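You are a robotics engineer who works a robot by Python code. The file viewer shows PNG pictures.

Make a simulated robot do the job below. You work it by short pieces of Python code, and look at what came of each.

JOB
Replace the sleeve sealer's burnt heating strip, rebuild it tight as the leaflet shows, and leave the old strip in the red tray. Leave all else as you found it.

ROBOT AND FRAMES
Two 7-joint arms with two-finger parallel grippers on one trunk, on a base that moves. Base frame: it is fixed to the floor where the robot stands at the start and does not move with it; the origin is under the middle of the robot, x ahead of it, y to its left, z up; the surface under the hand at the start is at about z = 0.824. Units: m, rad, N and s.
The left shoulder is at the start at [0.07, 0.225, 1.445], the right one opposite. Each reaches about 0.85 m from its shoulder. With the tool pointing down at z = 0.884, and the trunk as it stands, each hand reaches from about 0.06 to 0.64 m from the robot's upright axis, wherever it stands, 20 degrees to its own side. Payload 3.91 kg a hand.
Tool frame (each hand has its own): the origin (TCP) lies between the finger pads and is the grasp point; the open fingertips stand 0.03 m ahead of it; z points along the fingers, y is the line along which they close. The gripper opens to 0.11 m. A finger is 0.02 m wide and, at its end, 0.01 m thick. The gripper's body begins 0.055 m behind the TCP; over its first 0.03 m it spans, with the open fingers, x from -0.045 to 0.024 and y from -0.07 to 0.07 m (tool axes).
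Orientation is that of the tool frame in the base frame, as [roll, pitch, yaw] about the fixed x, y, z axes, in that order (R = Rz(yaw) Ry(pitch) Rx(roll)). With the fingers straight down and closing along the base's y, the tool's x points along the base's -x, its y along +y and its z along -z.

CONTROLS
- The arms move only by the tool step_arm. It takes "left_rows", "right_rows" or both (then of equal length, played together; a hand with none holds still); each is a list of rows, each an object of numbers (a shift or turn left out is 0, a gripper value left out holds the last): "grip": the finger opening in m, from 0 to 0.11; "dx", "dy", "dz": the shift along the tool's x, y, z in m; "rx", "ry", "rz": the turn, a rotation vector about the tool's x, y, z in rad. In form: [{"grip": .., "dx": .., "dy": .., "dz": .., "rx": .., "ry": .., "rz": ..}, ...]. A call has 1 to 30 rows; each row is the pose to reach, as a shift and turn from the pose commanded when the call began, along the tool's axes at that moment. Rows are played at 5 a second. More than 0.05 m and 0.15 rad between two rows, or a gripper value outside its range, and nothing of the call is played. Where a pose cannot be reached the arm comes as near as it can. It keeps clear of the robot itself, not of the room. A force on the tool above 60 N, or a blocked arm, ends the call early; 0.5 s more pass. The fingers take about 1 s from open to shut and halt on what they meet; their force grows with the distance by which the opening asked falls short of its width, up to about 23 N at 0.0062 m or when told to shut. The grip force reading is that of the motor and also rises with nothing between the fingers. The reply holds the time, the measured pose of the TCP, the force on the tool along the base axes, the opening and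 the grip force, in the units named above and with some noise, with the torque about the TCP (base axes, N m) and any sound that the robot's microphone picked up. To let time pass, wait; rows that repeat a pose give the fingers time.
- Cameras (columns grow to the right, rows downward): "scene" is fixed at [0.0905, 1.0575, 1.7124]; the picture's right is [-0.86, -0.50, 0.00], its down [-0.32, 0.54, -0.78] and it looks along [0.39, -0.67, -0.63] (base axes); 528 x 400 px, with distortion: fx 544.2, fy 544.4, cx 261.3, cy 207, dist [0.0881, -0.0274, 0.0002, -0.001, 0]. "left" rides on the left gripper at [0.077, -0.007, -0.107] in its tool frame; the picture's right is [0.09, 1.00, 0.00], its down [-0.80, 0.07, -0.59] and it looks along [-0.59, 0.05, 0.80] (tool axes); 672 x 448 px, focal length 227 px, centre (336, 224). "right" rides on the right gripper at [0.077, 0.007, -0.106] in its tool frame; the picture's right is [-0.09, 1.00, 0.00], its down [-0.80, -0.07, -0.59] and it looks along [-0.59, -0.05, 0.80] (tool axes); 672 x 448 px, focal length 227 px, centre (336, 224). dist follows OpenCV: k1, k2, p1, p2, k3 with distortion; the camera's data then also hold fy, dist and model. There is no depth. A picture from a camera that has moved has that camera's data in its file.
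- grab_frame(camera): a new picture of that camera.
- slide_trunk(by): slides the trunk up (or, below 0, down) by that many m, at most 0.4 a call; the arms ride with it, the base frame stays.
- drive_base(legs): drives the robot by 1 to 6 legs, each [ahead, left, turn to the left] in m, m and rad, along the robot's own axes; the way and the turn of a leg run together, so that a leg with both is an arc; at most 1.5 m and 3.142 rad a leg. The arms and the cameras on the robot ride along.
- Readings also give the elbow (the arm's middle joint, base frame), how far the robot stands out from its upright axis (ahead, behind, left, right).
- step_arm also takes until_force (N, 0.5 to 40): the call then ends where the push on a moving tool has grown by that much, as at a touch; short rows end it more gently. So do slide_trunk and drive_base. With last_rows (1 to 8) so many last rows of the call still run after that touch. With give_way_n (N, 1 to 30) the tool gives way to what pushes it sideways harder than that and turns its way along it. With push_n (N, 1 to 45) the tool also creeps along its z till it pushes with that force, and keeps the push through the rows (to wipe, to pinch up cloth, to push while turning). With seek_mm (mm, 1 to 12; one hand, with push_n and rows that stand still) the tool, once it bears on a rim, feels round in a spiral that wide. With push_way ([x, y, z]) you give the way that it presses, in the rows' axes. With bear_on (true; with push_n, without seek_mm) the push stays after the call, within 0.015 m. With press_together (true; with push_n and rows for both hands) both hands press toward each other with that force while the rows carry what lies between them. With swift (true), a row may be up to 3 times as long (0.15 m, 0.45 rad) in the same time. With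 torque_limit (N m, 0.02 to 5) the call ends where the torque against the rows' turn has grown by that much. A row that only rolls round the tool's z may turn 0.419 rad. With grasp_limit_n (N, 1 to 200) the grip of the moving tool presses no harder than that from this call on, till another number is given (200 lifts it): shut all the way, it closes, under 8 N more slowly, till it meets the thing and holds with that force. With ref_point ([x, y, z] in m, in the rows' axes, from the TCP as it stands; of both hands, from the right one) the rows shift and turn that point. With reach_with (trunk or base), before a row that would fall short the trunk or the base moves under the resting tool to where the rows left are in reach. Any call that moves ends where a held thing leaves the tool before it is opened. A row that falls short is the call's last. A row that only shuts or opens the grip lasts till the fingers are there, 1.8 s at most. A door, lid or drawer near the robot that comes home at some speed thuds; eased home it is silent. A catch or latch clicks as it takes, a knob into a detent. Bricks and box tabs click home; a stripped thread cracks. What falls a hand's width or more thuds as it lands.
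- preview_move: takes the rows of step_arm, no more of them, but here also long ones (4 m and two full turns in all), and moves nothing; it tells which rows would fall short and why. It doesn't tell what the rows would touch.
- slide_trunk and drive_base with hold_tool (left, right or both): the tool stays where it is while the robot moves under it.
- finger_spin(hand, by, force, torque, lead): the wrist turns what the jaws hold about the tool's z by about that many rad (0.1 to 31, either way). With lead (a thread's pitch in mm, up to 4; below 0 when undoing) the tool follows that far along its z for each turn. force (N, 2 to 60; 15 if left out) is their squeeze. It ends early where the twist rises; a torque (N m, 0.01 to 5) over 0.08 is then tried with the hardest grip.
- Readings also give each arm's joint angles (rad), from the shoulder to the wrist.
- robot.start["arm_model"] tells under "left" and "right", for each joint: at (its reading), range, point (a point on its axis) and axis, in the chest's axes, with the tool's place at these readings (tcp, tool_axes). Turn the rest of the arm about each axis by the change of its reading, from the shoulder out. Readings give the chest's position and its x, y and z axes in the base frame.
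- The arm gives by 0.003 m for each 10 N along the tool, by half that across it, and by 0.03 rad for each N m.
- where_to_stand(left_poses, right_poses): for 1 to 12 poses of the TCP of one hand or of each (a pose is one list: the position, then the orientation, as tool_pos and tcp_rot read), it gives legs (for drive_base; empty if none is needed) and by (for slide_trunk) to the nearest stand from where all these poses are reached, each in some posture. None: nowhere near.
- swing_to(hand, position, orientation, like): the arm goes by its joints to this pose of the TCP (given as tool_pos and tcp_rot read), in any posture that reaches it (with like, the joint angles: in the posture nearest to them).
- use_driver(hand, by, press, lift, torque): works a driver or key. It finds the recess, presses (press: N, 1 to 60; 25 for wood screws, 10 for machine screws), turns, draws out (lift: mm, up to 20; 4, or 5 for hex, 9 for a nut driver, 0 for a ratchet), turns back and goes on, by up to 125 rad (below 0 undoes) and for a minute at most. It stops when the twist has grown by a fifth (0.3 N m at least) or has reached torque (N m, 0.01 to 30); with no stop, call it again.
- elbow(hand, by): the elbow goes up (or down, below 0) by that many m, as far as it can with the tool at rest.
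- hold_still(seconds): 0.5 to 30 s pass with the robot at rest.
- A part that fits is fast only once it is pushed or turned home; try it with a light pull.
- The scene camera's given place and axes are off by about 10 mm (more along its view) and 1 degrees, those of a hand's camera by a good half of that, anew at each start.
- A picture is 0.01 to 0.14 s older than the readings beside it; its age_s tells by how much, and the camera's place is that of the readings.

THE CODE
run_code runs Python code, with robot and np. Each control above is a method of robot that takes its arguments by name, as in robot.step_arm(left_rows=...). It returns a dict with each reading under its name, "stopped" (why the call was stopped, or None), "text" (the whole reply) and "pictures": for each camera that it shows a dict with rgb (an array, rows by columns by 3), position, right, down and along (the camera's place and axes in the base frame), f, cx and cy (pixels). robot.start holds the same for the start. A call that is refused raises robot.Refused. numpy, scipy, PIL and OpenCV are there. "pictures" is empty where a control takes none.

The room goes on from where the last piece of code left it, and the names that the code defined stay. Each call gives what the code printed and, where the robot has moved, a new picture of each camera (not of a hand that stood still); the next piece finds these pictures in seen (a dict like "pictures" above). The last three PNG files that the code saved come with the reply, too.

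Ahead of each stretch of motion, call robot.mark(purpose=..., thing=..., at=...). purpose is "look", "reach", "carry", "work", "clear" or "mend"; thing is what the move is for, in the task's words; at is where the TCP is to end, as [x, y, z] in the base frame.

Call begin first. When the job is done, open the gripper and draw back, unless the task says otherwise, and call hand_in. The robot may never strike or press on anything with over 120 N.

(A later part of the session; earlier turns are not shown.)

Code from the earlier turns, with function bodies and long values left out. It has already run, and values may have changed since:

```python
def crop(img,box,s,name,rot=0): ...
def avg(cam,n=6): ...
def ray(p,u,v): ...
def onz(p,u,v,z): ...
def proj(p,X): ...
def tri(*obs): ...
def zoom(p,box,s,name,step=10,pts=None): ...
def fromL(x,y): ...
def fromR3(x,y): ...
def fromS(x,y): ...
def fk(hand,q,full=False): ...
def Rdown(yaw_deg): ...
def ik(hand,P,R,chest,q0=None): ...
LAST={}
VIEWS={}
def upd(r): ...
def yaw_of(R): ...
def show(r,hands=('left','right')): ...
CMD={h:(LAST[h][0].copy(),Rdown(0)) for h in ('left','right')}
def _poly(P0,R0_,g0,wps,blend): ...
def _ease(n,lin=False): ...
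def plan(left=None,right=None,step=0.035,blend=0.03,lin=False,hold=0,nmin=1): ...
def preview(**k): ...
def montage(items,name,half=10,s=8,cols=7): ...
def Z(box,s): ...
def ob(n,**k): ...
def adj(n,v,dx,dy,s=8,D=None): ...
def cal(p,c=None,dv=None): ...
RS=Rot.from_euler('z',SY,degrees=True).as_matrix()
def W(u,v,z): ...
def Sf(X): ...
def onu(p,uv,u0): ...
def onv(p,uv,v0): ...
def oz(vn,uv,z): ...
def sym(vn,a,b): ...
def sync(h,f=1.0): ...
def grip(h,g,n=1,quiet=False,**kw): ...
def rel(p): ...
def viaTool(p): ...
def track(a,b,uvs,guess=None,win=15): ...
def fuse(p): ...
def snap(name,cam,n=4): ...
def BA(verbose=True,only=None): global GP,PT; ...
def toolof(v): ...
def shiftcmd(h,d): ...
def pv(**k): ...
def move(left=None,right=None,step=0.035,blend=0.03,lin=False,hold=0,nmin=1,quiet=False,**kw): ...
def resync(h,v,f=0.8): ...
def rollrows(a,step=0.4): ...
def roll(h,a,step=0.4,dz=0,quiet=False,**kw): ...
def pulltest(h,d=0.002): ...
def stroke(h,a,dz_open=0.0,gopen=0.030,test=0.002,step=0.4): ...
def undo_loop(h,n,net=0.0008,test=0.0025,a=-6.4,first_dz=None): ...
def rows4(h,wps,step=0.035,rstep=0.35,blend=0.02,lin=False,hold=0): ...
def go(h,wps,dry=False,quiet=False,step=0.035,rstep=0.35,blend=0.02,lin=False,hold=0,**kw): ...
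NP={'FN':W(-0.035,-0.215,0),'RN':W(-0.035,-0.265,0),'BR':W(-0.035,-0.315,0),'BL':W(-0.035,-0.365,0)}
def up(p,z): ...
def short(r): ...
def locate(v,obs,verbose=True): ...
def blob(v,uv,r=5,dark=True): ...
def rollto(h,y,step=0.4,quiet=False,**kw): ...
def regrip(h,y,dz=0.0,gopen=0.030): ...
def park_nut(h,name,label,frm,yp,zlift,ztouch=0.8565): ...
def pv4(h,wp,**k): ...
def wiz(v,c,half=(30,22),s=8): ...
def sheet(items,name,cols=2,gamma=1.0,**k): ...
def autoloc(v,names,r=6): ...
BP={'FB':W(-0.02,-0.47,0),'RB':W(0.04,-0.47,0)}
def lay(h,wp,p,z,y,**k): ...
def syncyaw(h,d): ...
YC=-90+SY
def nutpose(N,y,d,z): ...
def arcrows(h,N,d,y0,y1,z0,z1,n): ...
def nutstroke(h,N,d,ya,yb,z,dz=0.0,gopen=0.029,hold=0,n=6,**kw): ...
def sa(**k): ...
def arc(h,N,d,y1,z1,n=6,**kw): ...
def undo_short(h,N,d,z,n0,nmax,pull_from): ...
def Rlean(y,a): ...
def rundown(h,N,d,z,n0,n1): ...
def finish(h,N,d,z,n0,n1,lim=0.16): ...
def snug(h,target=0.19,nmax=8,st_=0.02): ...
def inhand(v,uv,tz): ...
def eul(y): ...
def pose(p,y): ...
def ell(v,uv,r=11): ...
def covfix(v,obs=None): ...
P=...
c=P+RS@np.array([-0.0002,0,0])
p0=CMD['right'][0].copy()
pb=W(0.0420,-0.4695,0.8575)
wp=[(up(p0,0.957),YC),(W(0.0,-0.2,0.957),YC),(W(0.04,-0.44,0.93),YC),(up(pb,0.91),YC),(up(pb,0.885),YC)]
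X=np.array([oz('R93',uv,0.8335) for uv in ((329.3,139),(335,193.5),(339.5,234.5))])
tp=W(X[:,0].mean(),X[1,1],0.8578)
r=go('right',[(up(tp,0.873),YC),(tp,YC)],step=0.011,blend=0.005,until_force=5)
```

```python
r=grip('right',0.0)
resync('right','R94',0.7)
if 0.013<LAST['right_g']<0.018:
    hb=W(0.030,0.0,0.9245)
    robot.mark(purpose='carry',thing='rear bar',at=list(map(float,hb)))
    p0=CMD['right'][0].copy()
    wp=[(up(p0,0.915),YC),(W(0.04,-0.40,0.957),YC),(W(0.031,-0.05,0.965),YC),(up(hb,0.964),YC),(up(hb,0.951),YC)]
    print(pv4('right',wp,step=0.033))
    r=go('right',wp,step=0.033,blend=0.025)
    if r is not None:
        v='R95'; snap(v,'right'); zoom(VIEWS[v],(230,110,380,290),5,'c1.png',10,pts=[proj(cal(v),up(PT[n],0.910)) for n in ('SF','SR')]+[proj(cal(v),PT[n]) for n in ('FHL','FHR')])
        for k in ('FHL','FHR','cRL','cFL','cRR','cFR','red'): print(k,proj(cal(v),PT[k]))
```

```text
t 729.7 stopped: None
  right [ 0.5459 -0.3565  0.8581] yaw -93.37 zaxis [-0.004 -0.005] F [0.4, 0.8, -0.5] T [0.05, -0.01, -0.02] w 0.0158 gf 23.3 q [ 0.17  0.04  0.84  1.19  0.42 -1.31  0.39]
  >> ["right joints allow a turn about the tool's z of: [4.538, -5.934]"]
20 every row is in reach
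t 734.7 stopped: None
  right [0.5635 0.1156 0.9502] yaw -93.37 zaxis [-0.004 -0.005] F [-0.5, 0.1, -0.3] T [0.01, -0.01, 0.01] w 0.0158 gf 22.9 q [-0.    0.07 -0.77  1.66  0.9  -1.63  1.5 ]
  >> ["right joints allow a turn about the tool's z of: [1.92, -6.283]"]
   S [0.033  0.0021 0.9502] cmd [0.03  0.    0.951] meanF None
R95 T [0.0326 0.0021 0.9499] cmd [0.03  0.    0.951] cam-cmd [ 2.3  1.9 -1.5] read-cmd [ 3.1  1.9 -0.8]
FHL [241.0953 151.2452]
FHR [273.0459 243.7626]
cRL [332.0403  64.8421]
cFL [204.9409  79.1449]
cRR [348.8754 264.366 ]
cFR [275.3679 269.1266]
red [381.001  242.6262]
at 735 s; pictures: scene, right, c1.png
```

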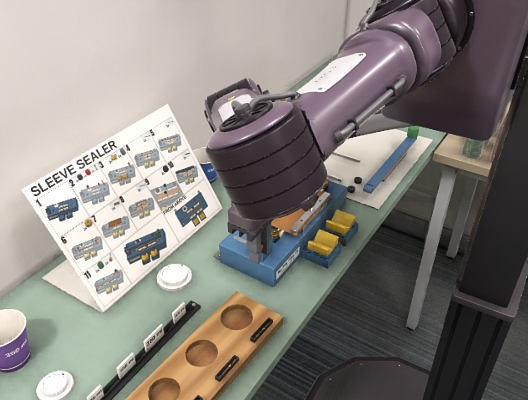

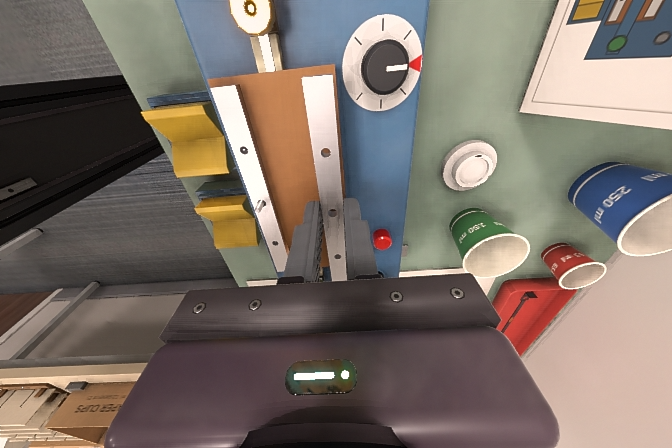

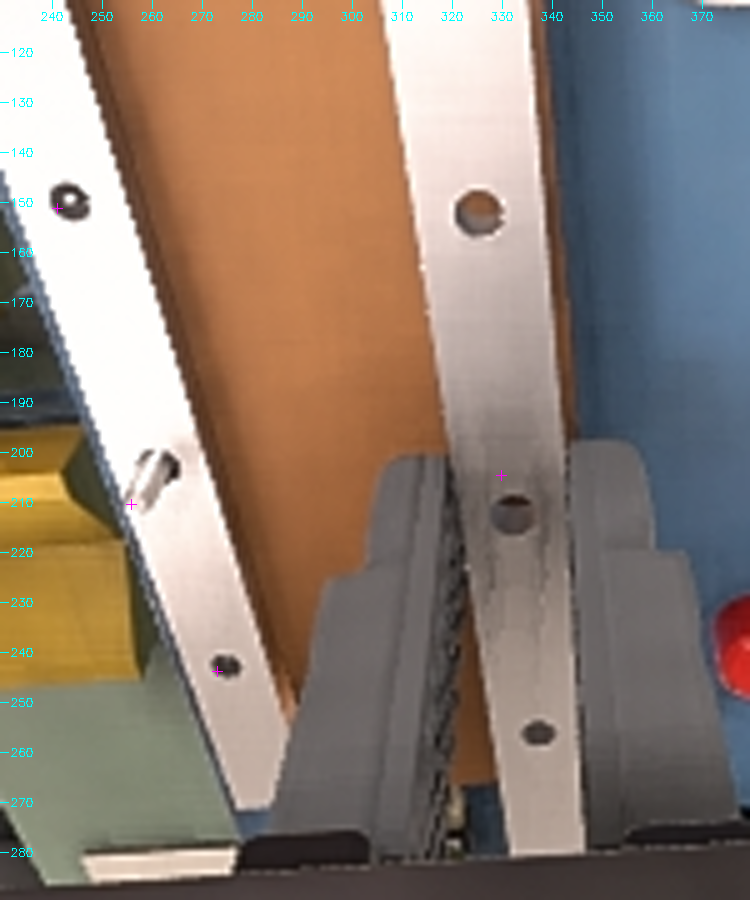

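```python
v='R95'
zoom(VIEWS[v],(195,0,350,100),6,'c1.png',10,pts=[proj(cal(v),PT[n]) for n in ('cRL','cFL')]+[proj(cal(v),up(PT['tL'],0.902))])
zoom(VIEWS[v],(240,190,280,225),16,'c2.png',5,pts=[proj(cal(v),up(PT['SF'],0.910))])
zoom(VIEWS['R90'],(290,0,445,100),6,'c3.png',10,pts=[proj(cal('R90'),PT[n]) for n in ('cRL','cFL')]+[proj(cal('R90'),up(PT['tL'],0.902))])
def redc(v,uv,r=16):
    img=VIEWS[v]['rgb'].astype(float); u,w=int(uv[0]),int(uv[1]); p=img[w-r:w+r+1,u-r:u+r+1]; m=(p[...,0]>1.6*p[...,1]+15)&(p[...,0]>1.4*p[...,2])
    yy,xx=np.mgrid[-r:r+1,-r:r+1]; return np.array([u+xx[m].mean(),w+yy[m].mean()])
for w in ('R85','R90','R95'):
    q=proj(cal(w),up(PT['red'],0.888)); print(w,q,redc(w,q),redc(w,q)-q)
```

```text
R85 [428.1364 170.8617] [428.4337 169.9363] [ 0.2974 -0.9254]
R90 [445.3733 238.0609] [444.5751 237.272 ] [-0.7982 -0.7889]
R95 [380.2718 239.5976] [381.6126 238.904 ] [ 1.3408 -0.6936]
at 735 s; pictures: c1.png, c2.png, c3.png
```

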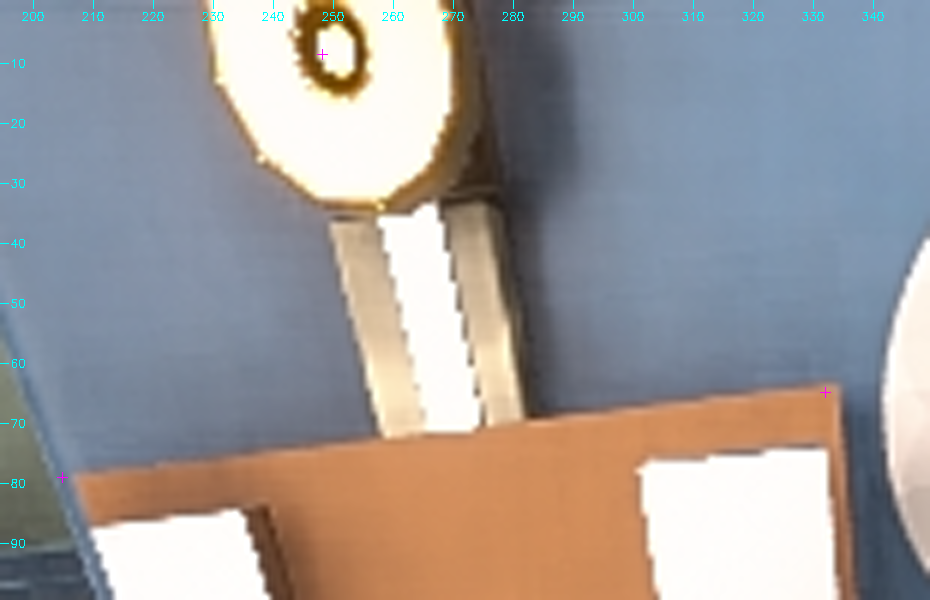

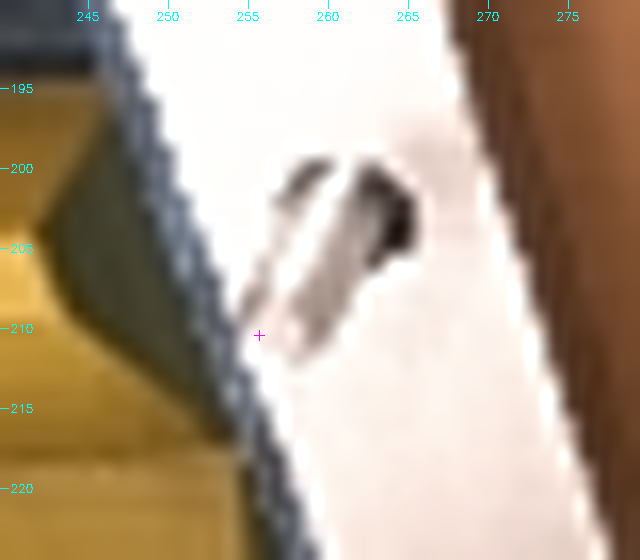

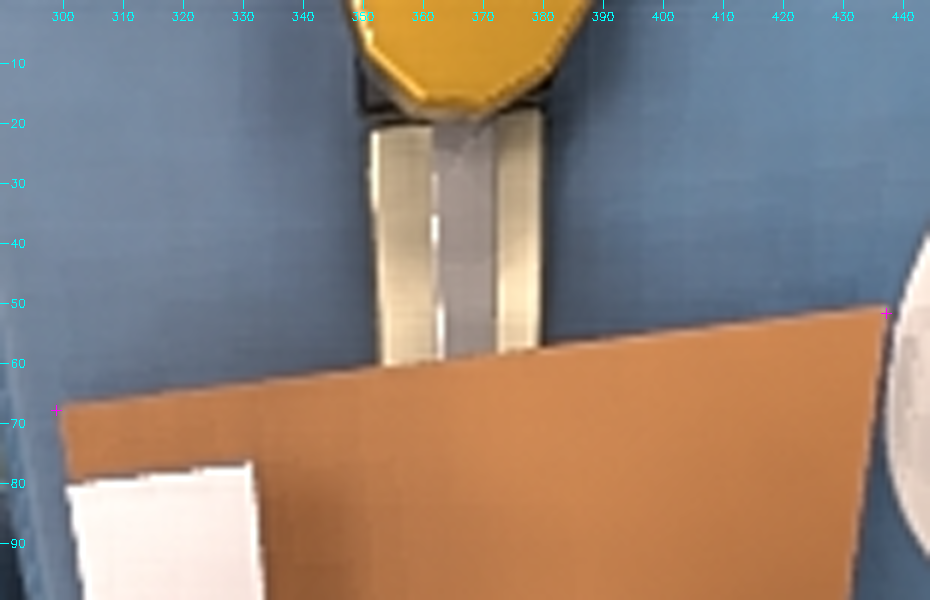

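```python
P,R=locate(v,[(up(PT['tL'],0.902),(250.2,7.7)),('cRL',(334.2,64.3)),('cFL',(206.5,79.0)),(up(PT['SF'],0.910),(256.8,210.2)),(up(PT['red'],0.888),(381.85,239.7))])
uvs=((325.2,152.2),(332.4,212.4),(337.4,256.2))
for tz in (0.024,0.025,0.026):
    X=[inhand(v,h,tz) for h in uvs]; print(tz,np.linalg.norm(X[0]-X[2]).round(4))
tz=0.0245
X=[inhand(v,h,tz) for h in uvs]; s=0.090/np.linalg.norm(X[0]-X[2]); tz=(tz+0.106)*s-0.106; print('tz',tz)
HB=[inhand(v,h,tz) for h in uvs]
Xw=np.array([Sf(P+R@h) for h in HB]); print(Xw.round(4))
d=np.array([0.030,0.0003])-Xw[:,:2].mean(0); print('need',d*1000)
CMD['right']=(P.copy(),CMD['right'][1])
c=P+RS@np.r_[d,0]
r=go('right',[(up(c,0.9455),YC)],step=0.003,lin=True,until_force=3)
v='R96'; snap(v,'right')
zoom(VIEWS[v],(195,0,350,100),6,'c1.png',10,pts=[proj(cal(v),PT[n]) for n in ('cRL','cFL')]+[proj(cal(v),up(PT['tL'],0.902))])
zoom(VIEWS[v],(240,190,280,225),16,'c2.png',5,pts=[proj(cal(v),up(PT['SF'],0.910))])
q=proj(cal(v),up(PT['red'],0.888)); print(q,redc(v,q))
P,R=toolof(v); print(np.array([Sf(P+R@h) for h in HB]).round(4))
```

```text
R95 located [0.0314 0.0019 0.9495] yaw -93.37 z [-0.0049 -0.0052] res [ 0.   0.1 -0.2  0.  -0.  -0.3  0.3  0.2 -0.2 -0. ]
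0.024 0.0891
0.025 0.0897
0.026 0.0904
tz 0.025357442683134487
[[ 0.0313  0.0471  0.9238]
 [ 0.0312  0.0021  0.9241]
 [ 0.0309 -0.0429  0.9243]]
need [-1.1505 -1.7976]
t 735.5 stopped: None
  right [0.5612 0.1124 0.9453] yaw -93.37 zaxis [-0.004 -0.005] F [0.2, -0.5, -0.8] T [0.05, 0.01, -0.01] w 0.0158 gf 23.0 q [-0.02  0.07 -0.75  1.65  0.9  -1.61  1.49]
  >> ["right joints allow a turn about the tool's z of: [1.92, -6.283]"]
   S [ 0.0309 -0.0012  0.9453] cmd [0.0302 0.0001 0.9455] meanF None
R96 T [ 0.0299 -0.0007  0.9446] cmd [0.0302 0.0001 0.9455] cam-cmd [-1.4 -0.2 -1.5] read-cmd [ 0.6 -1.4 -0.2]
[383.9467 240.7315] [383.32 239.44]
[[ 0.0298  0.0445  0.919 ]
 [ 0.0297 -0.0005  0.9193]
 [ 0.0294 -0.0455  0.9196]]
at 736 s; pictures: scene, right, c1.png, c2.png
```

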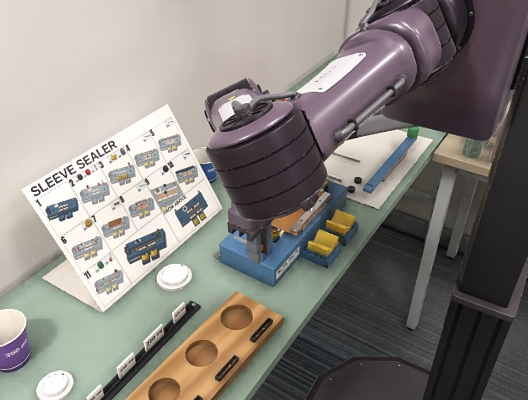

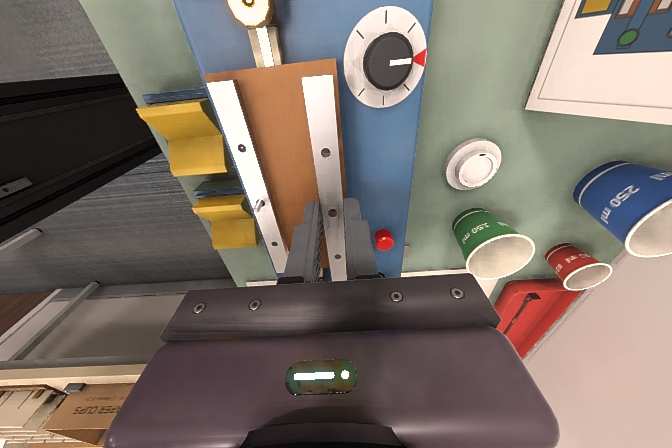

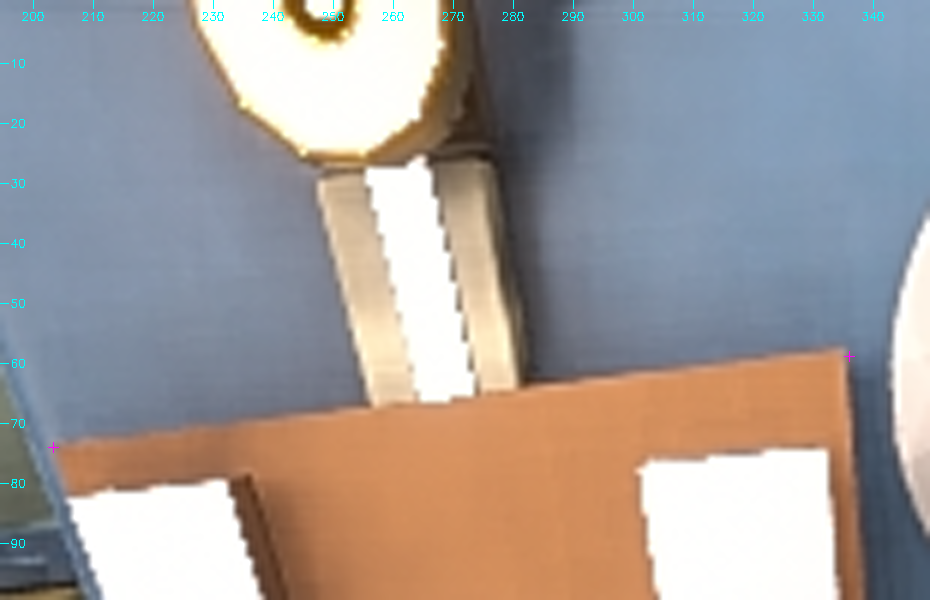

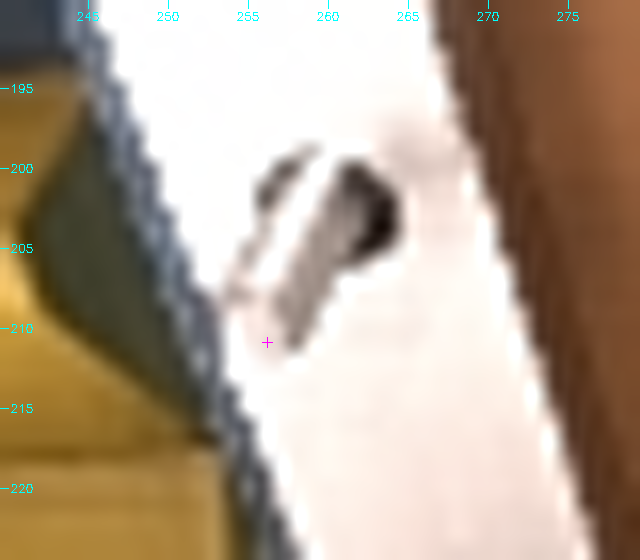

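```python
P,R=locate(v,[('cRL',(335.7,58.3)),('cFL',(203.0,74.1)),(up(PT['SF'],0.910),(255.7,210.0)),(up(PT['red'],0.888),(383.57,240.25))])
Xw=np.array([Sf(P+R@h) for h in HB]); d=np.array([0.030,0.0003])-Xw[:,:2].mean(0); print(Xw.round(4),'need',d*1000)
c=CMD['right'][0]+RS@np.r_[d*0.9,0]
r=go('right',[(up(c,0.9445),YC),(up(c,0.918),YC)],step=0.003,blend=0.0005,lin=True,until_force=4)
snap('R97','right'); zoom(VIEWS['R97'],(220,110,380,290),5,'c1.png',10)
```

```text
R96 located [ 0.0302 -0.0009  0.9451] yaw -93.36 z [-0.0046 -0.0059] res [-0.2  0.2  0.1 -0.4  0.2  0.3  0.  -0. ]
[[ 0.0301  0.0442  0.9195]
 [ 0.03   -0.0007  0.9197]
 [ 0.0297 -0.0457  0.92  ]] need [0.0345 1.0483]
t 737.9 stopped: stopped in row 10 (right hand): the force on the tool changed by as much as was asked; the commanded pose now lies on the row's line, as far along as the tool got
  right [0.5624 0.1152 0.9263] yaw -93.31 zaxis [-0.008 -0.005] F [-1.5, 0.7, -0.7] T [-0.01, -0.02, 0.01] w 0.0158 gf 23.3 q [-0.05  0.01 -0.7   1.59  0.87 -1.54  1.45]
  >> ["right joints allow a turn about the tool's z of: [1.222, -6.283]", "stopped in row 10 (right hand): the force on the tool changed by as much as was asked; the commanded pose now lies on the row's line, as far along as the tool got"]
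   S [0.0319 0.0017 0.9263] cmd [0.0302 0.0011 0.9263] meanF None
R97 T [0.0305 0.0012 0.9256] cmd [0.0302 0.0011 0.9263] cam-cmd [-1.2 -0.3 -1.3] read-cmd [1.7 0.5 0. ]
at 738 s; pictures: scene, right, c1.png
```

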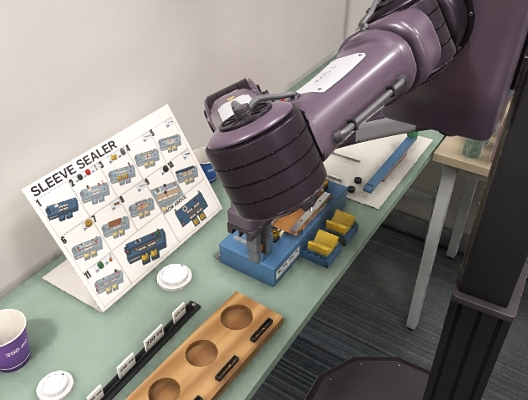

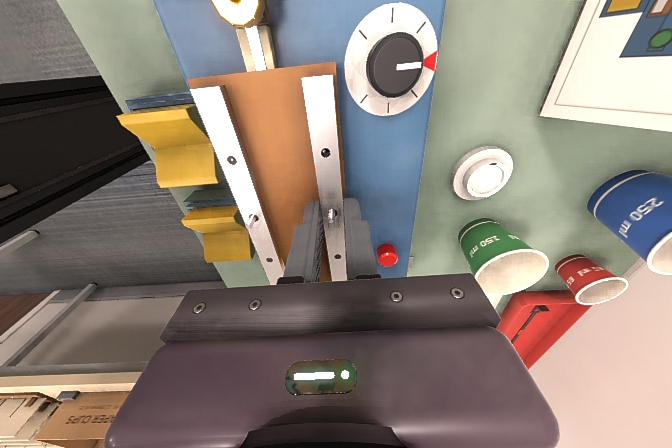

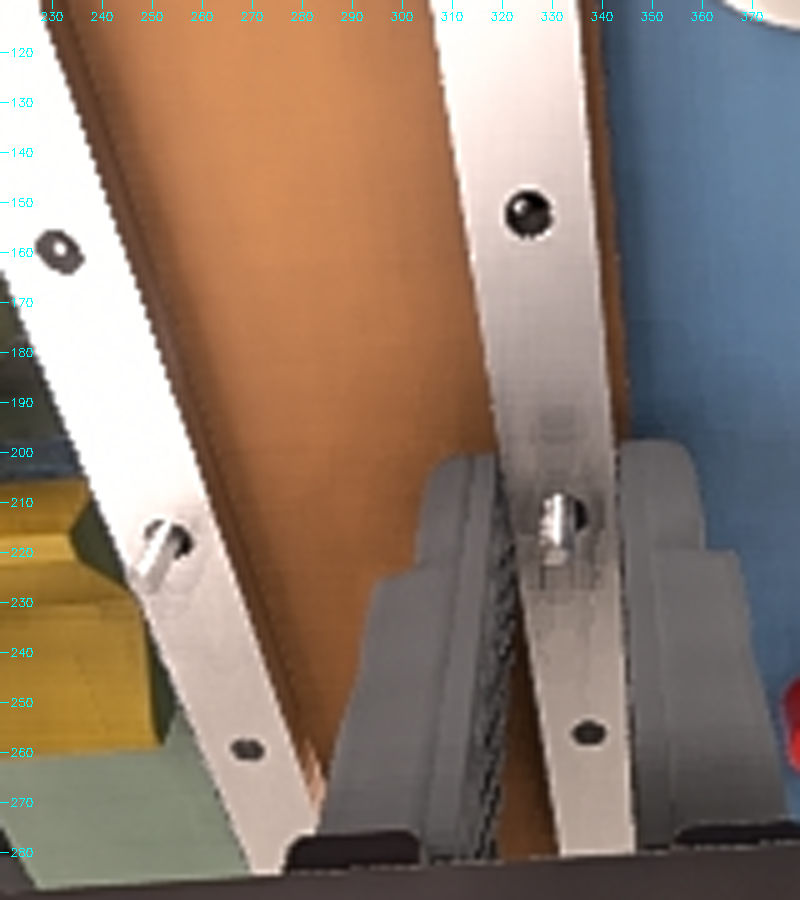

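```python
robot.mark(purpose='clear',thing='rear bar',at=list(map(float,up(CMD['right'][0],0.955))))
r=grip('right',0.027,quiet=True)
snap('R98','right'); resync('right','R98',0.7)
p0=CMD['right'][0].copy(); pn=up(NP['FN'],0.8565); print(Sf(pn))
YN=176.7
robot.mark(purpose='reach',thing='black nut',at=list(map(float,pn)))
wp=[(up(p0,0.955),YC,0.027),(W(0.01,-0.1,0.958),YC+130,0.031),(up(pn,0.945),YN-30),(up(pn,0.915),YN),(up(pn,0.885),YN)]
print(pv4('right',wp))
r=go('right',wp)
zoom(VIEWS['R98'],(220,110,380,290),5,'c2.png',10)
if r is not None:
    snap('R99','right'); zoom(VIEWS['R99'],(280,140,400,260),6,'c1.png',10,pts=[proj(cal('R99'),up(NP['FN'],0.837))])
```

```text
R98 T [ 0.0314 -0.0001  0.9267] cmd [0.0302 0.0011 0.9263] cam-cmd [ 0.2 -2.5  0.6] read-cmd [2.  0.1 0.2]
[-0.035  -0.215   0.8565]
18 every row is in reach
t 742.7 stopped: None
  right [ 0.4825 -0.0974  0.8865] yaw 176.74 zaxis [-0.007 -0.005] F [0.0, 0.1, -0.5] T [0.01, 0.03, 0.01] w 0.0305 gf 0.1 q [-0.41  0.32  0.04  1.78 -1.01 -1.2  -2.01]
  >> ["right joints allow a turn about the tool's z of: [3.142, -1.745]"]
   S [-0.0356 -0.2152  0.8865] cmd [-0.035 -0.215  0.885] meanF None
R99 T [-0.0365 -0.2156  0.8859] cmd [-0.035 -0.215  0.885] cam-cmd [-2.5 -0.9  0.3] read-cmd [-0.6 -0.2  1.5]
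at 743 s; pictures: scene, right, c2.png, c1.png
```

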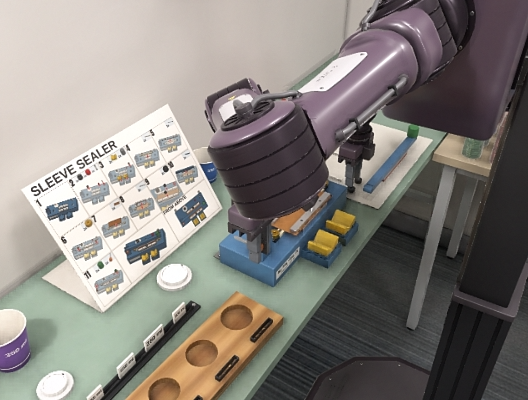

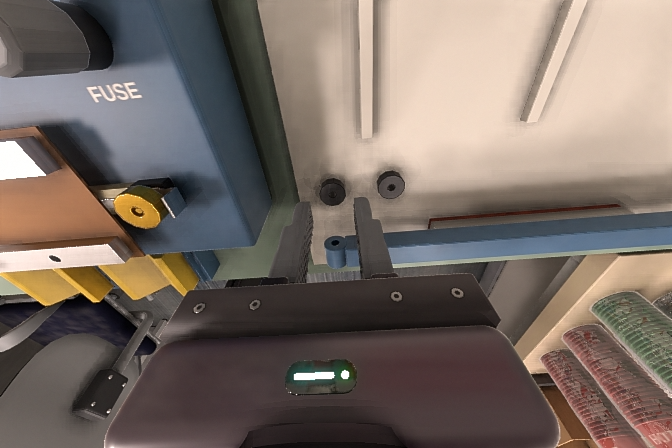

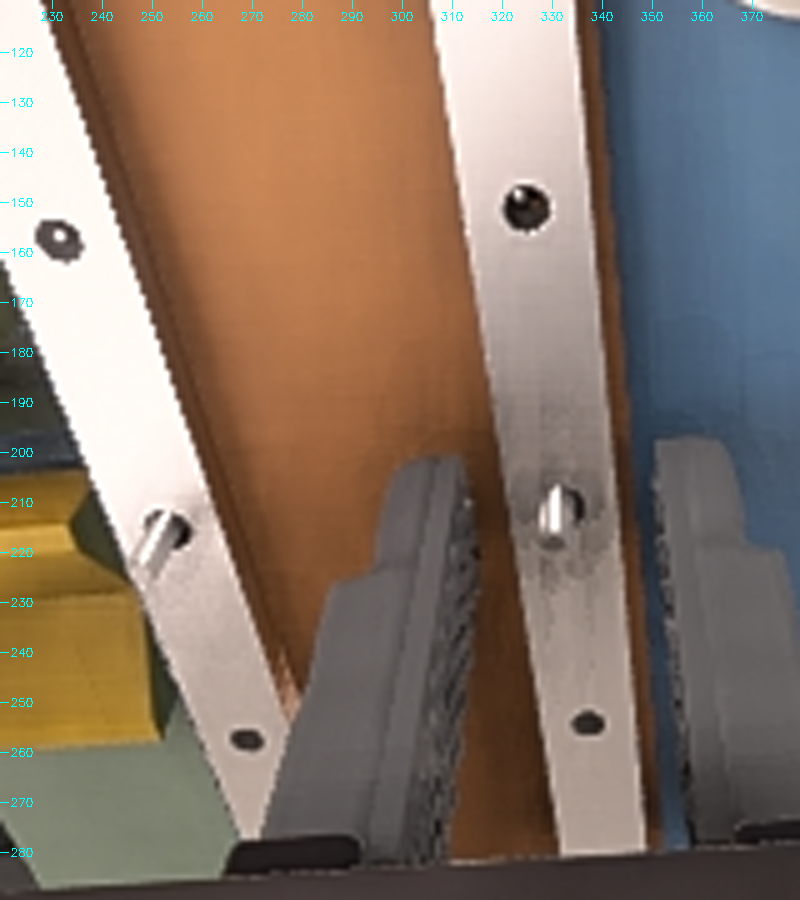

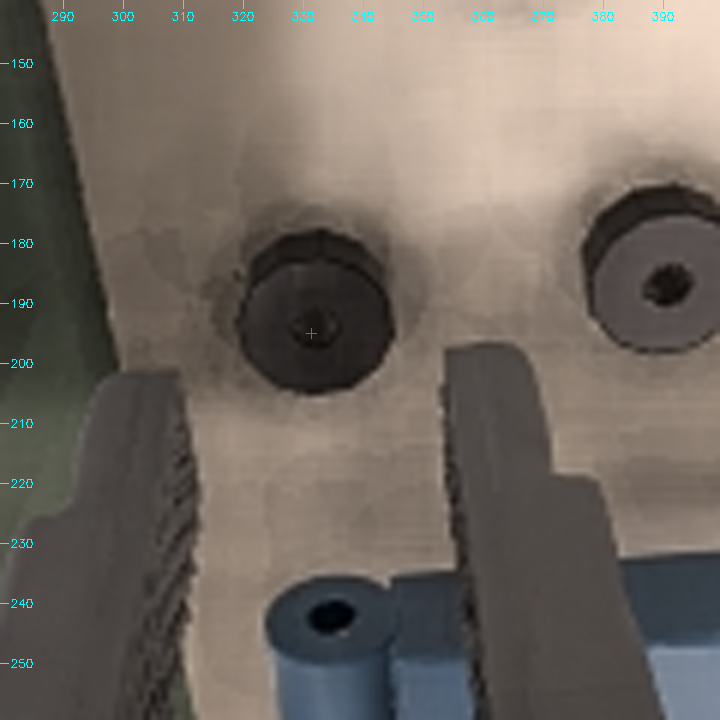

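```python
X=oz('R99',(331.9,194.1),0.837); X2=oz('R99',(390.8,186.9),0.837); print(X,X2)
NP['RN']=W(X2[0],X2[1],0)
resync('right','R99',0.9)
tp=W(X[0],X[1],0.8575)
r=go('right',[(up(tp,0.872),YN),(tp,YN)],step=0.011,blend=0.005,until_force=5)
snap('R100','right'); zoom(VIEWS['R100'],(280,160,400,280),6,'c1.png',10,pts=[(332.3,217.4)])
```

```text
[-0.0342 -0.2155  0.837 ] [-0.0323 -0.2631  0.837 ]
t 744.9 stopped: None
  right [ 0.4835 -0.0972  0.8589] yaw 176.56 zaxis [-0.004 -0.006] F [-0.1, 0.1, -0.1] T [-0.04, 0.02, 0.01] w 0.0305 gf 0.1 q [-0.39  0.4  -0.07  1.7  -0.85 -1.12 -2.05]
  >> ["right joints allow a turn about the tool's z of: [2.618, -1.745]"]
   S [-0.0346 -0.2149  0.8589] cmd [-0.0342 -0.2155  0.8575] meanF None
R100 T [-0.0353 -0.2149  0.8588] cmd [-0.0342 -0.2155  0.8575] cam-cmd [-1.8  0.7  1.2] read-cmd [-0.4  0.6  1.4]
at 745 s; pictures: scene, right, c1.png
```

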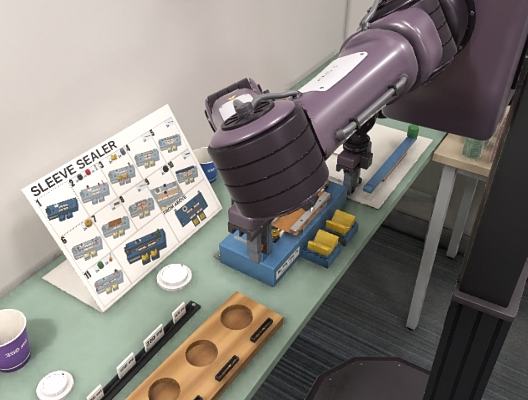

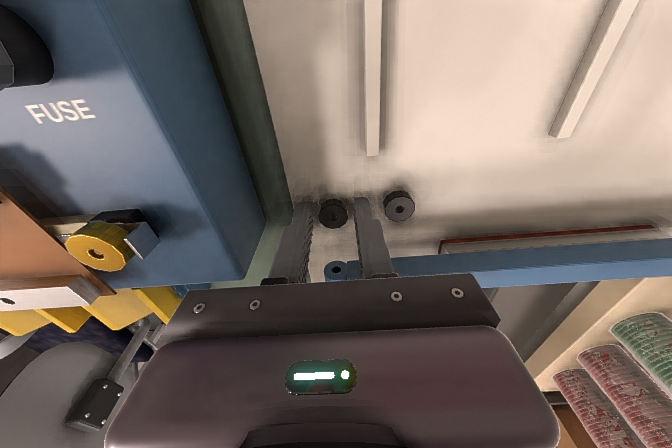

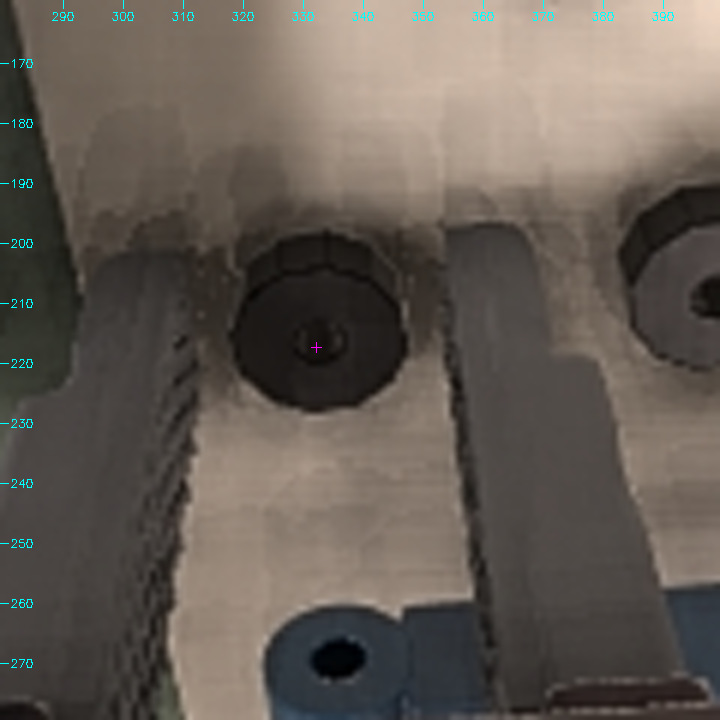

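```python
r=grip('right',0.0)
resync('right','R100',0.7)
Y0=266.7
if 0.018<LAST['right_g']<0.024:
    hn=W(-0.0303,0.0,0.936)
    robot.mark(purpose='carry',thing='black nut',at=list(map(float,hn)))
    p0=CMD['right'][0].copy()
    wp=[(up(p0,0.925),YN),(W(-0.033,-0.17,0.957),YN+20),(W(-0.031,-0.03,0.962),Y0-10),(up(hn,0.961),Y0),(up(hn,0.950),Y0)]
    print(pv4('right',wp,step=0.03))
    r=go('right',wp,step=0.03,blend=0.02)
    if r is not None:
        v='R101'; snap(v,'right'); zoom(VIEWS[v],(290,130,430,280),6,'c1.png',10,pts=[proj(cal(v),up(PT[n],0.910)) for n in ('SF','SR')]+[proj(cal(v),PT[n]) for n in ('FHL','FHR','RHL','RHR')])
```

```text
t 745.6 stopped: None
  right [ 0.4836 -0.0972  0.8585] yaw 176.56 zaxis [-0.008 -0.005] F [-0.5, -0.2, 0.3] T [-0.02, 0.01, 0.0] w 0.0205 gf 23.1 q [-0.38  0.4  -0.08  1.7  -0.85 -1.12 -2.05]
  >> ["right joints allow a turn about the tool's z of: [2.618, -1.745]"]
14 every row is in reach
t 748.8 stopped: None
  right [0.5028 0.118  0.947 ] yaw -93.20 zaxis [-0.007 -0.002] F [0.5, -0.2, -0.4] T [0.03, -0.01, 0.0] w 0.0205 gf 22.5 q [-0.16 -0.03 -0.33  1.73 -1.36 -1.66 -2.97]
  >> ["right joints allow a turn about the tool's z of: [6.283, 0.0]"]
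   S [-0.0277  0.001   0.947 ] cmd [-0.0303 -0.      0.95  ] meanF None
R101 T [-0.029   0.0007  0.9472] cmd [-0.0303 -0.      0.95  ] cam-cmd [-0.1  0.4 -2.6] read-cmd [ 2.6  0.9 -3. ]
at 749 s; pictures: scene, right, c1.png
```

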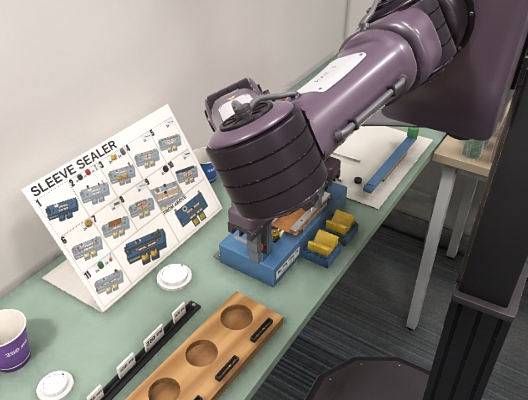

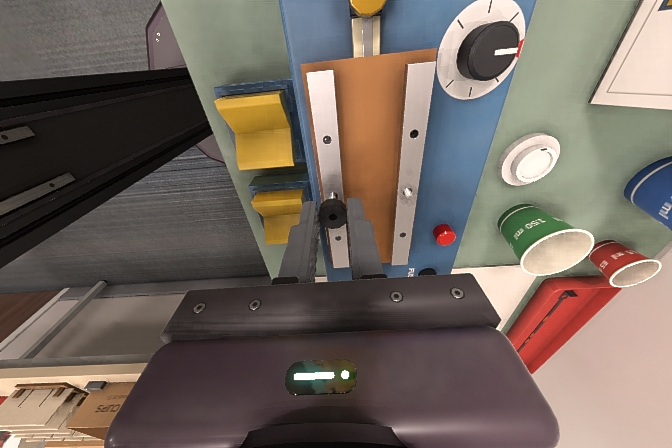

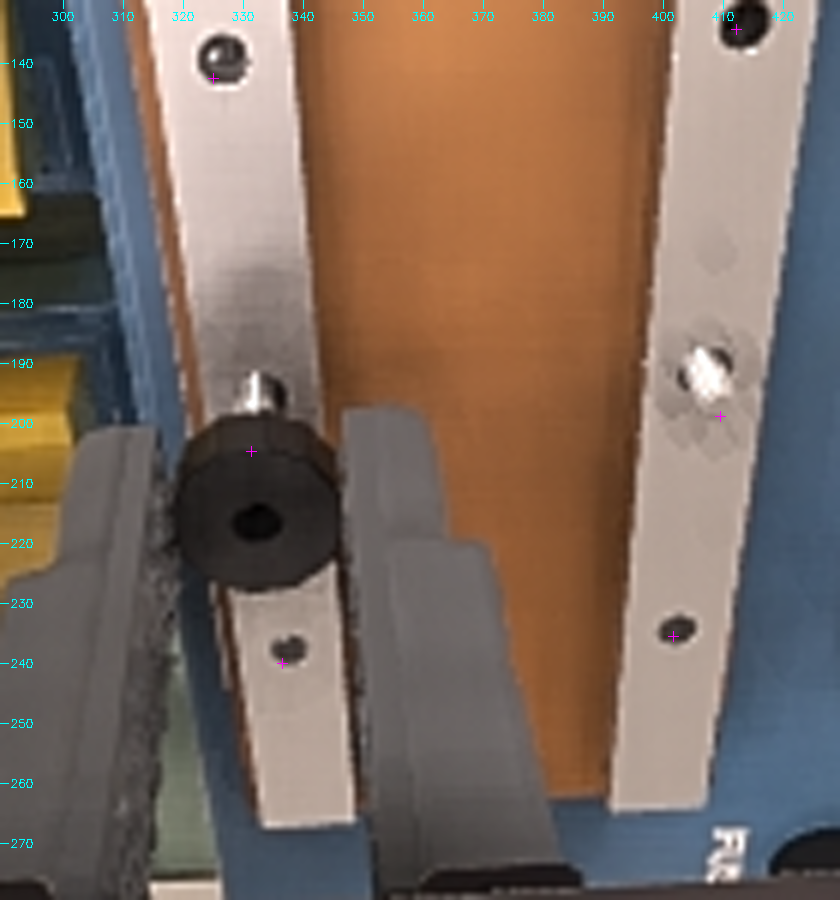

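```python
v='R101'
zoom(VIEWS[v],(290,0,445,100),6,'c1.png',10,pts=[proj(cal(v),PT[n]) for n in ('cRL','cFL')])
zoom(VIEWS[v],(392,180,427,210),20,'c2.png',5,pts=[proj(cal(v),up(PT['SR'],0.910))])
zoom(VIEWS[v],(315,185,350,230),18,'c3.png',5,pts=[proj(cal(v),up(PT['SF'],0.900))])
q=proj(cal(v),up(PT['red'],0.888)); print(q,redc(v,q))
```

```text
[443.3908 236.434 ] [443.7077 234.2865]
at 749 s; pictures: c1.png, c2.png, c3.png
```

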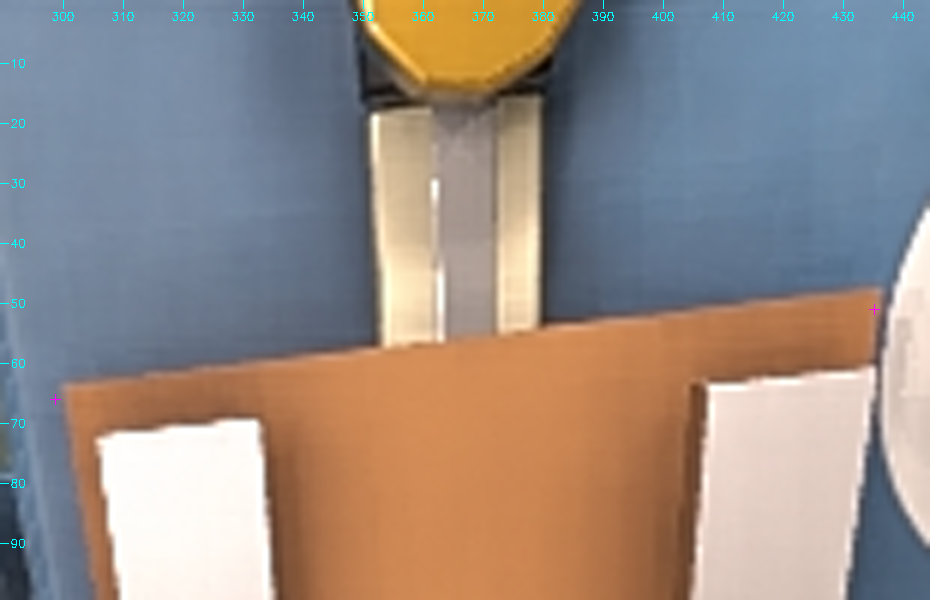

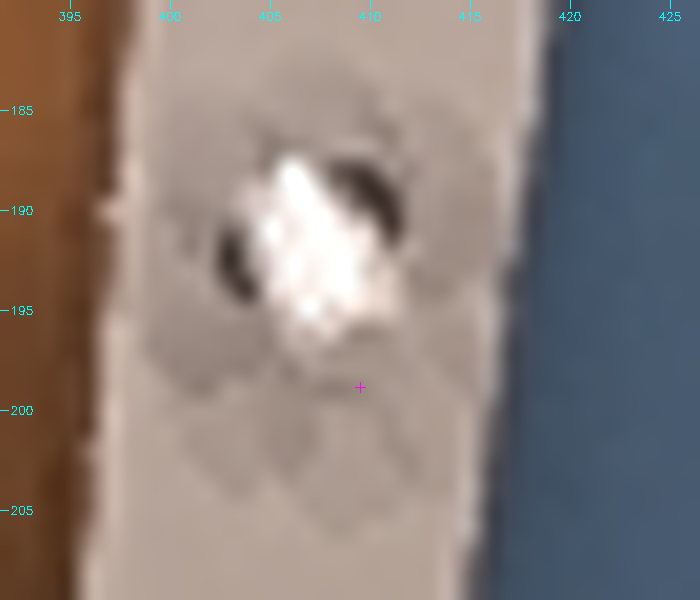

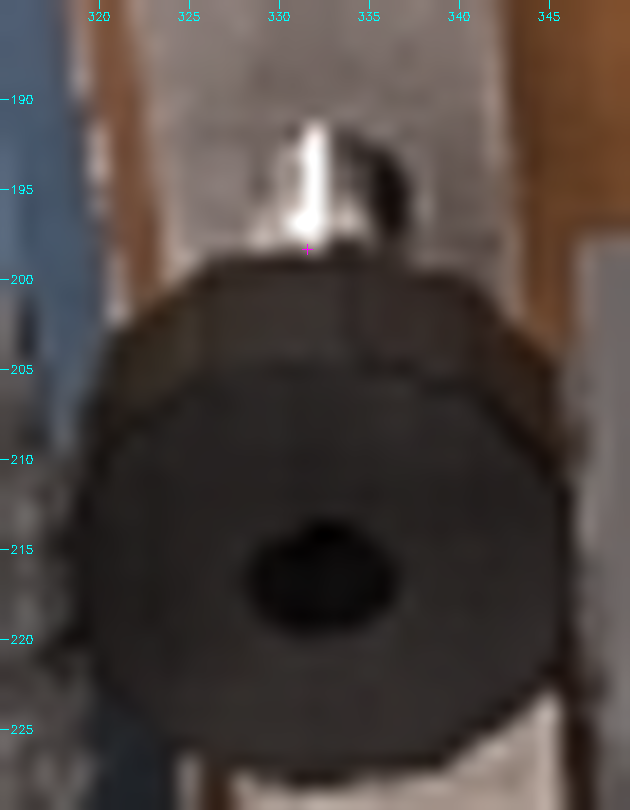

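```python
P,R=locate(v,[('cRL',(436.5,48.4)),('cFL',(299.8,64.0)),(up(PT['SR'],0.910),(409.3,197.0)),(up(PT['red'],0.888),(443.95,235.1))])
hn_=inhand(v,(332.4,216.5),0.0215); Xn=Sf(P+R@hn_); Xb=Sf(P+R@(hn_+[0,0,0.011])); print(hn_,Xn,Xb)
print('stud foot by pixel',oz(v,(332.0,195.3),0.8997))
d=np.array([-0.0303,0.0003])-Xb[:2]; print('need',d*1000)
CMD['right']=(P.copy(),CMD['right'][1])
c=P+RS@np.r_[d,0]
r=go('right',[(up(c,0.9445),Y0),(up(c,0.930),Y0)],step=0.0025,blend=0.0005,lin=True,until_force=4)
v='R102'; snap(v,'right'); zoom(VIEWS[v],(290,130,430,280),6,'c1.png',10,pts=[proj(cal(v),up(PT[n],0.910)) for n in ('SF','SR')]+[proj(cal(v),PT[n]) for n in ('FHL','FHR','RHL','RHR')])
```

```text
R101 located [-0.0296 -0.0003  0.9481] yaw -93.19 z [-0.0077 -0.0043] res [-0.3  0.3 -0.3 -0.2  0.8  0.1 -0.1 -0. ]
[-0.0007 -0.0001  0.0215] [-0.0298 -0.0011  0.9266] [-0.0299 -0.0012  0.9156]
stud foot by pixel [-0.0303  0.0013  0.8997]
need [-0.4137  1.4527]
t 750.1 stopped: stopped in row 4 (right hand): the force on the tool changed by as much as was asked; the commanded pose now lies on the row's line, as far along as the tool got
  right [0.5031 0.1197 0.945 ] yaw -93.37 zaxis [-0.007 -0.006] F [-0.5, -0.5, 0.3] T [-0.02, -0.02, -0.02] w 0.0205 gf 23.3 q [-0.15 -0.02 -0.35  1.72 -1.35 -1.64 -2.96]
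  >> ["right joints allow a turn about the tool's z of: [6.283, 0.0]", "stopped in row 4 (right hand): the force on the tool changed by as much as was asked; the commanded pose now lies on the row's line, as far along as the tool got"]
   S [-0.0275  0.0027  0.945 ] cmd [-0.0299  0.0009  0.9447] meanF None
R102 T [-0.0282  0.0026  0.9451] cmd [-0.0299  0.0009  0.9447] cam-cmd [1.1 1.4 0.6] read-cmd [2.5 1.7 0.3]
at 750 s; pictures: scene, c1.png
```

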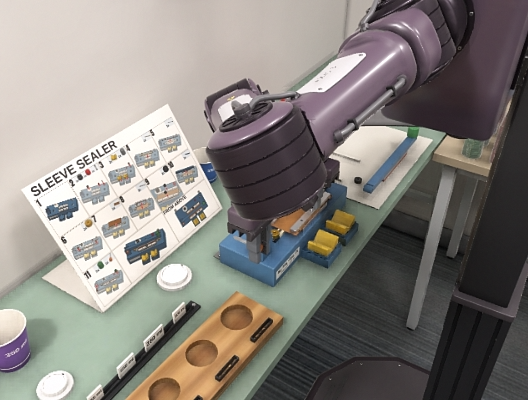

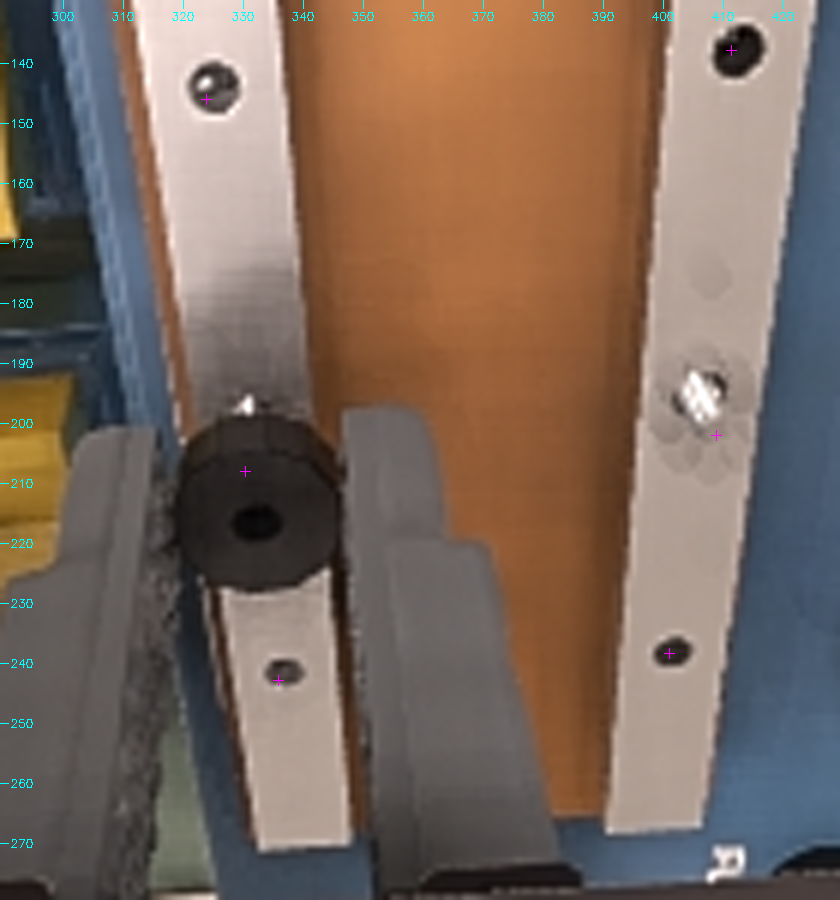

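```python
uv1=((326.6,139.3),(337.6,237.7),(413.7,133.4),(402.4,234.5)); uv2=((325.2,144),(337,241.5),(412.5,137.9),(401.6,238.1))
b1=[blob('R101',u,7) for u in uv1]; b2=[blob('R102',u,7) for u in uv2]; print(np.round(b1,2),np.round(b2,2))
for n,b in zip(('FHL2','FHR2','RHL2','RHR2'),b1): PT[n]=W(*oz('R101',b,0.8997)); print(n,Sf(PT[n]))
BH=('FHL2','FHR2','RHL2','RHR2')
P,R=locate('R102',list(zip(BH,b2)))
Xb=Sf(P+R@(hn_+[0,0,0.011])); print('nut bottom',Xb,'cmd',Sf(CMD['right'][0]))
```

```text
[[326.71 139.5 ]
 [337.71 237.95]
 [413.64 133.64]
 [402.5  234.5 ]] [[325.36 144.22]
 [336.86 241.52]
 [412.56 138.11]
 [401.7  238.22]]
FHL2 [-0.0295  0.0459  0.8997]
FHR2 [-0.0295 -0.0444  0.8997]
RHL2 [0.0304 0.0445 0.8997]
RHR2 [ 0.0304 -0.0454  0.8997]
R102 located [-0.0285  0.0021  0.9455] yaw -93.31 z [-0.007  -0.0064] res [-0.1 -0.   0.   0.1 -0.   0.1  0.1 -0.1]
nut bottom [-0.0288  0.0012  0.913 ] cmd [-0.0299  0.0009  0.9447]
at 750 s; pictures: none, as the robot has not moved
```

```python
d=np.array([-0.0303,0.0003])-Xb[:2]
c=CMD['right'][0]+RS@np.r_[d,0]
r=go('right',[(up(c,0.9447),Y0),(up(c,0.930),Y0)],step=0.0018,blend=0.0003,lin=True,until_force=4)
def barloc(v):
    o=[]
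    for n in BH:
        q=proj(cal(v),PT[n])
        if 8<q[0]<660 and 8<q[1]<272:
            b=blob(v,q,7)
            if b and np.hypot(*(np.array(b)-q))<4.5: o.append((n,b))
    print([n for n,_ in o]); return locate(v,o)
v='R103'; snap(v,'right'); P,R=barloc(v); print('nut bottom',Sf(P+R@(hn_+[0,0,0.011])),blob(v,(332.4,216.5),5))
zoom(VIEWS[v],(290,130,430,280),6,'c1.png',10)
```

```text
t 752.2 stopped: stopped in row 8 (right hand): the force on the tool changed by as much as was asked; the commanded pose now lies on the row's line, as far along as the tool got
  right [0.501  0.1194 0.9382] yaw -93.37 zaxis [-0.007 -0.004] F [3.0, -1.2, -1.1] T [0.1, -0.07, 0.03] w 0.0204 gf 22.6 q [-0.13  0.04 -0.41  1.71 -1.28 -1.59 -2.96]
  >> ["right joints allow a turn about the tool's z of: [6.283, -0.175]", "stopped in row 8 (right hand): the force on the tool changed by as much as was asked; the commanded pose now lies on the row's line, as far along as the tool got"]
   S [-0.0296  0.0023  0.9382] cmd [-0.0314 -0.      0.9382] meanF None
R103 T [-0.0307  0.0017  0.9384] cmd [-0.0314 -0.      0.9382] cam-cmd [-0.3  1.2  0.4] read-cmd [ 1.9  2.2 -0. ]
['FHL2', 'FHR2', 'RHL2', 'RHR2']
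R103 located [-0.0303  0.0016  0.9371] yaw -93.27 z [-0.0062 -0.0047] res [ 0.1 -0.1  0.1  0.  -0.1  0.1  0.  -0.1]
nut bottom [-0.0305  0.0008  0.9046] (np.float64(332.4), np.float64(216.4857142857143))
at 752 s; pictures: scene, right, c1.png
```

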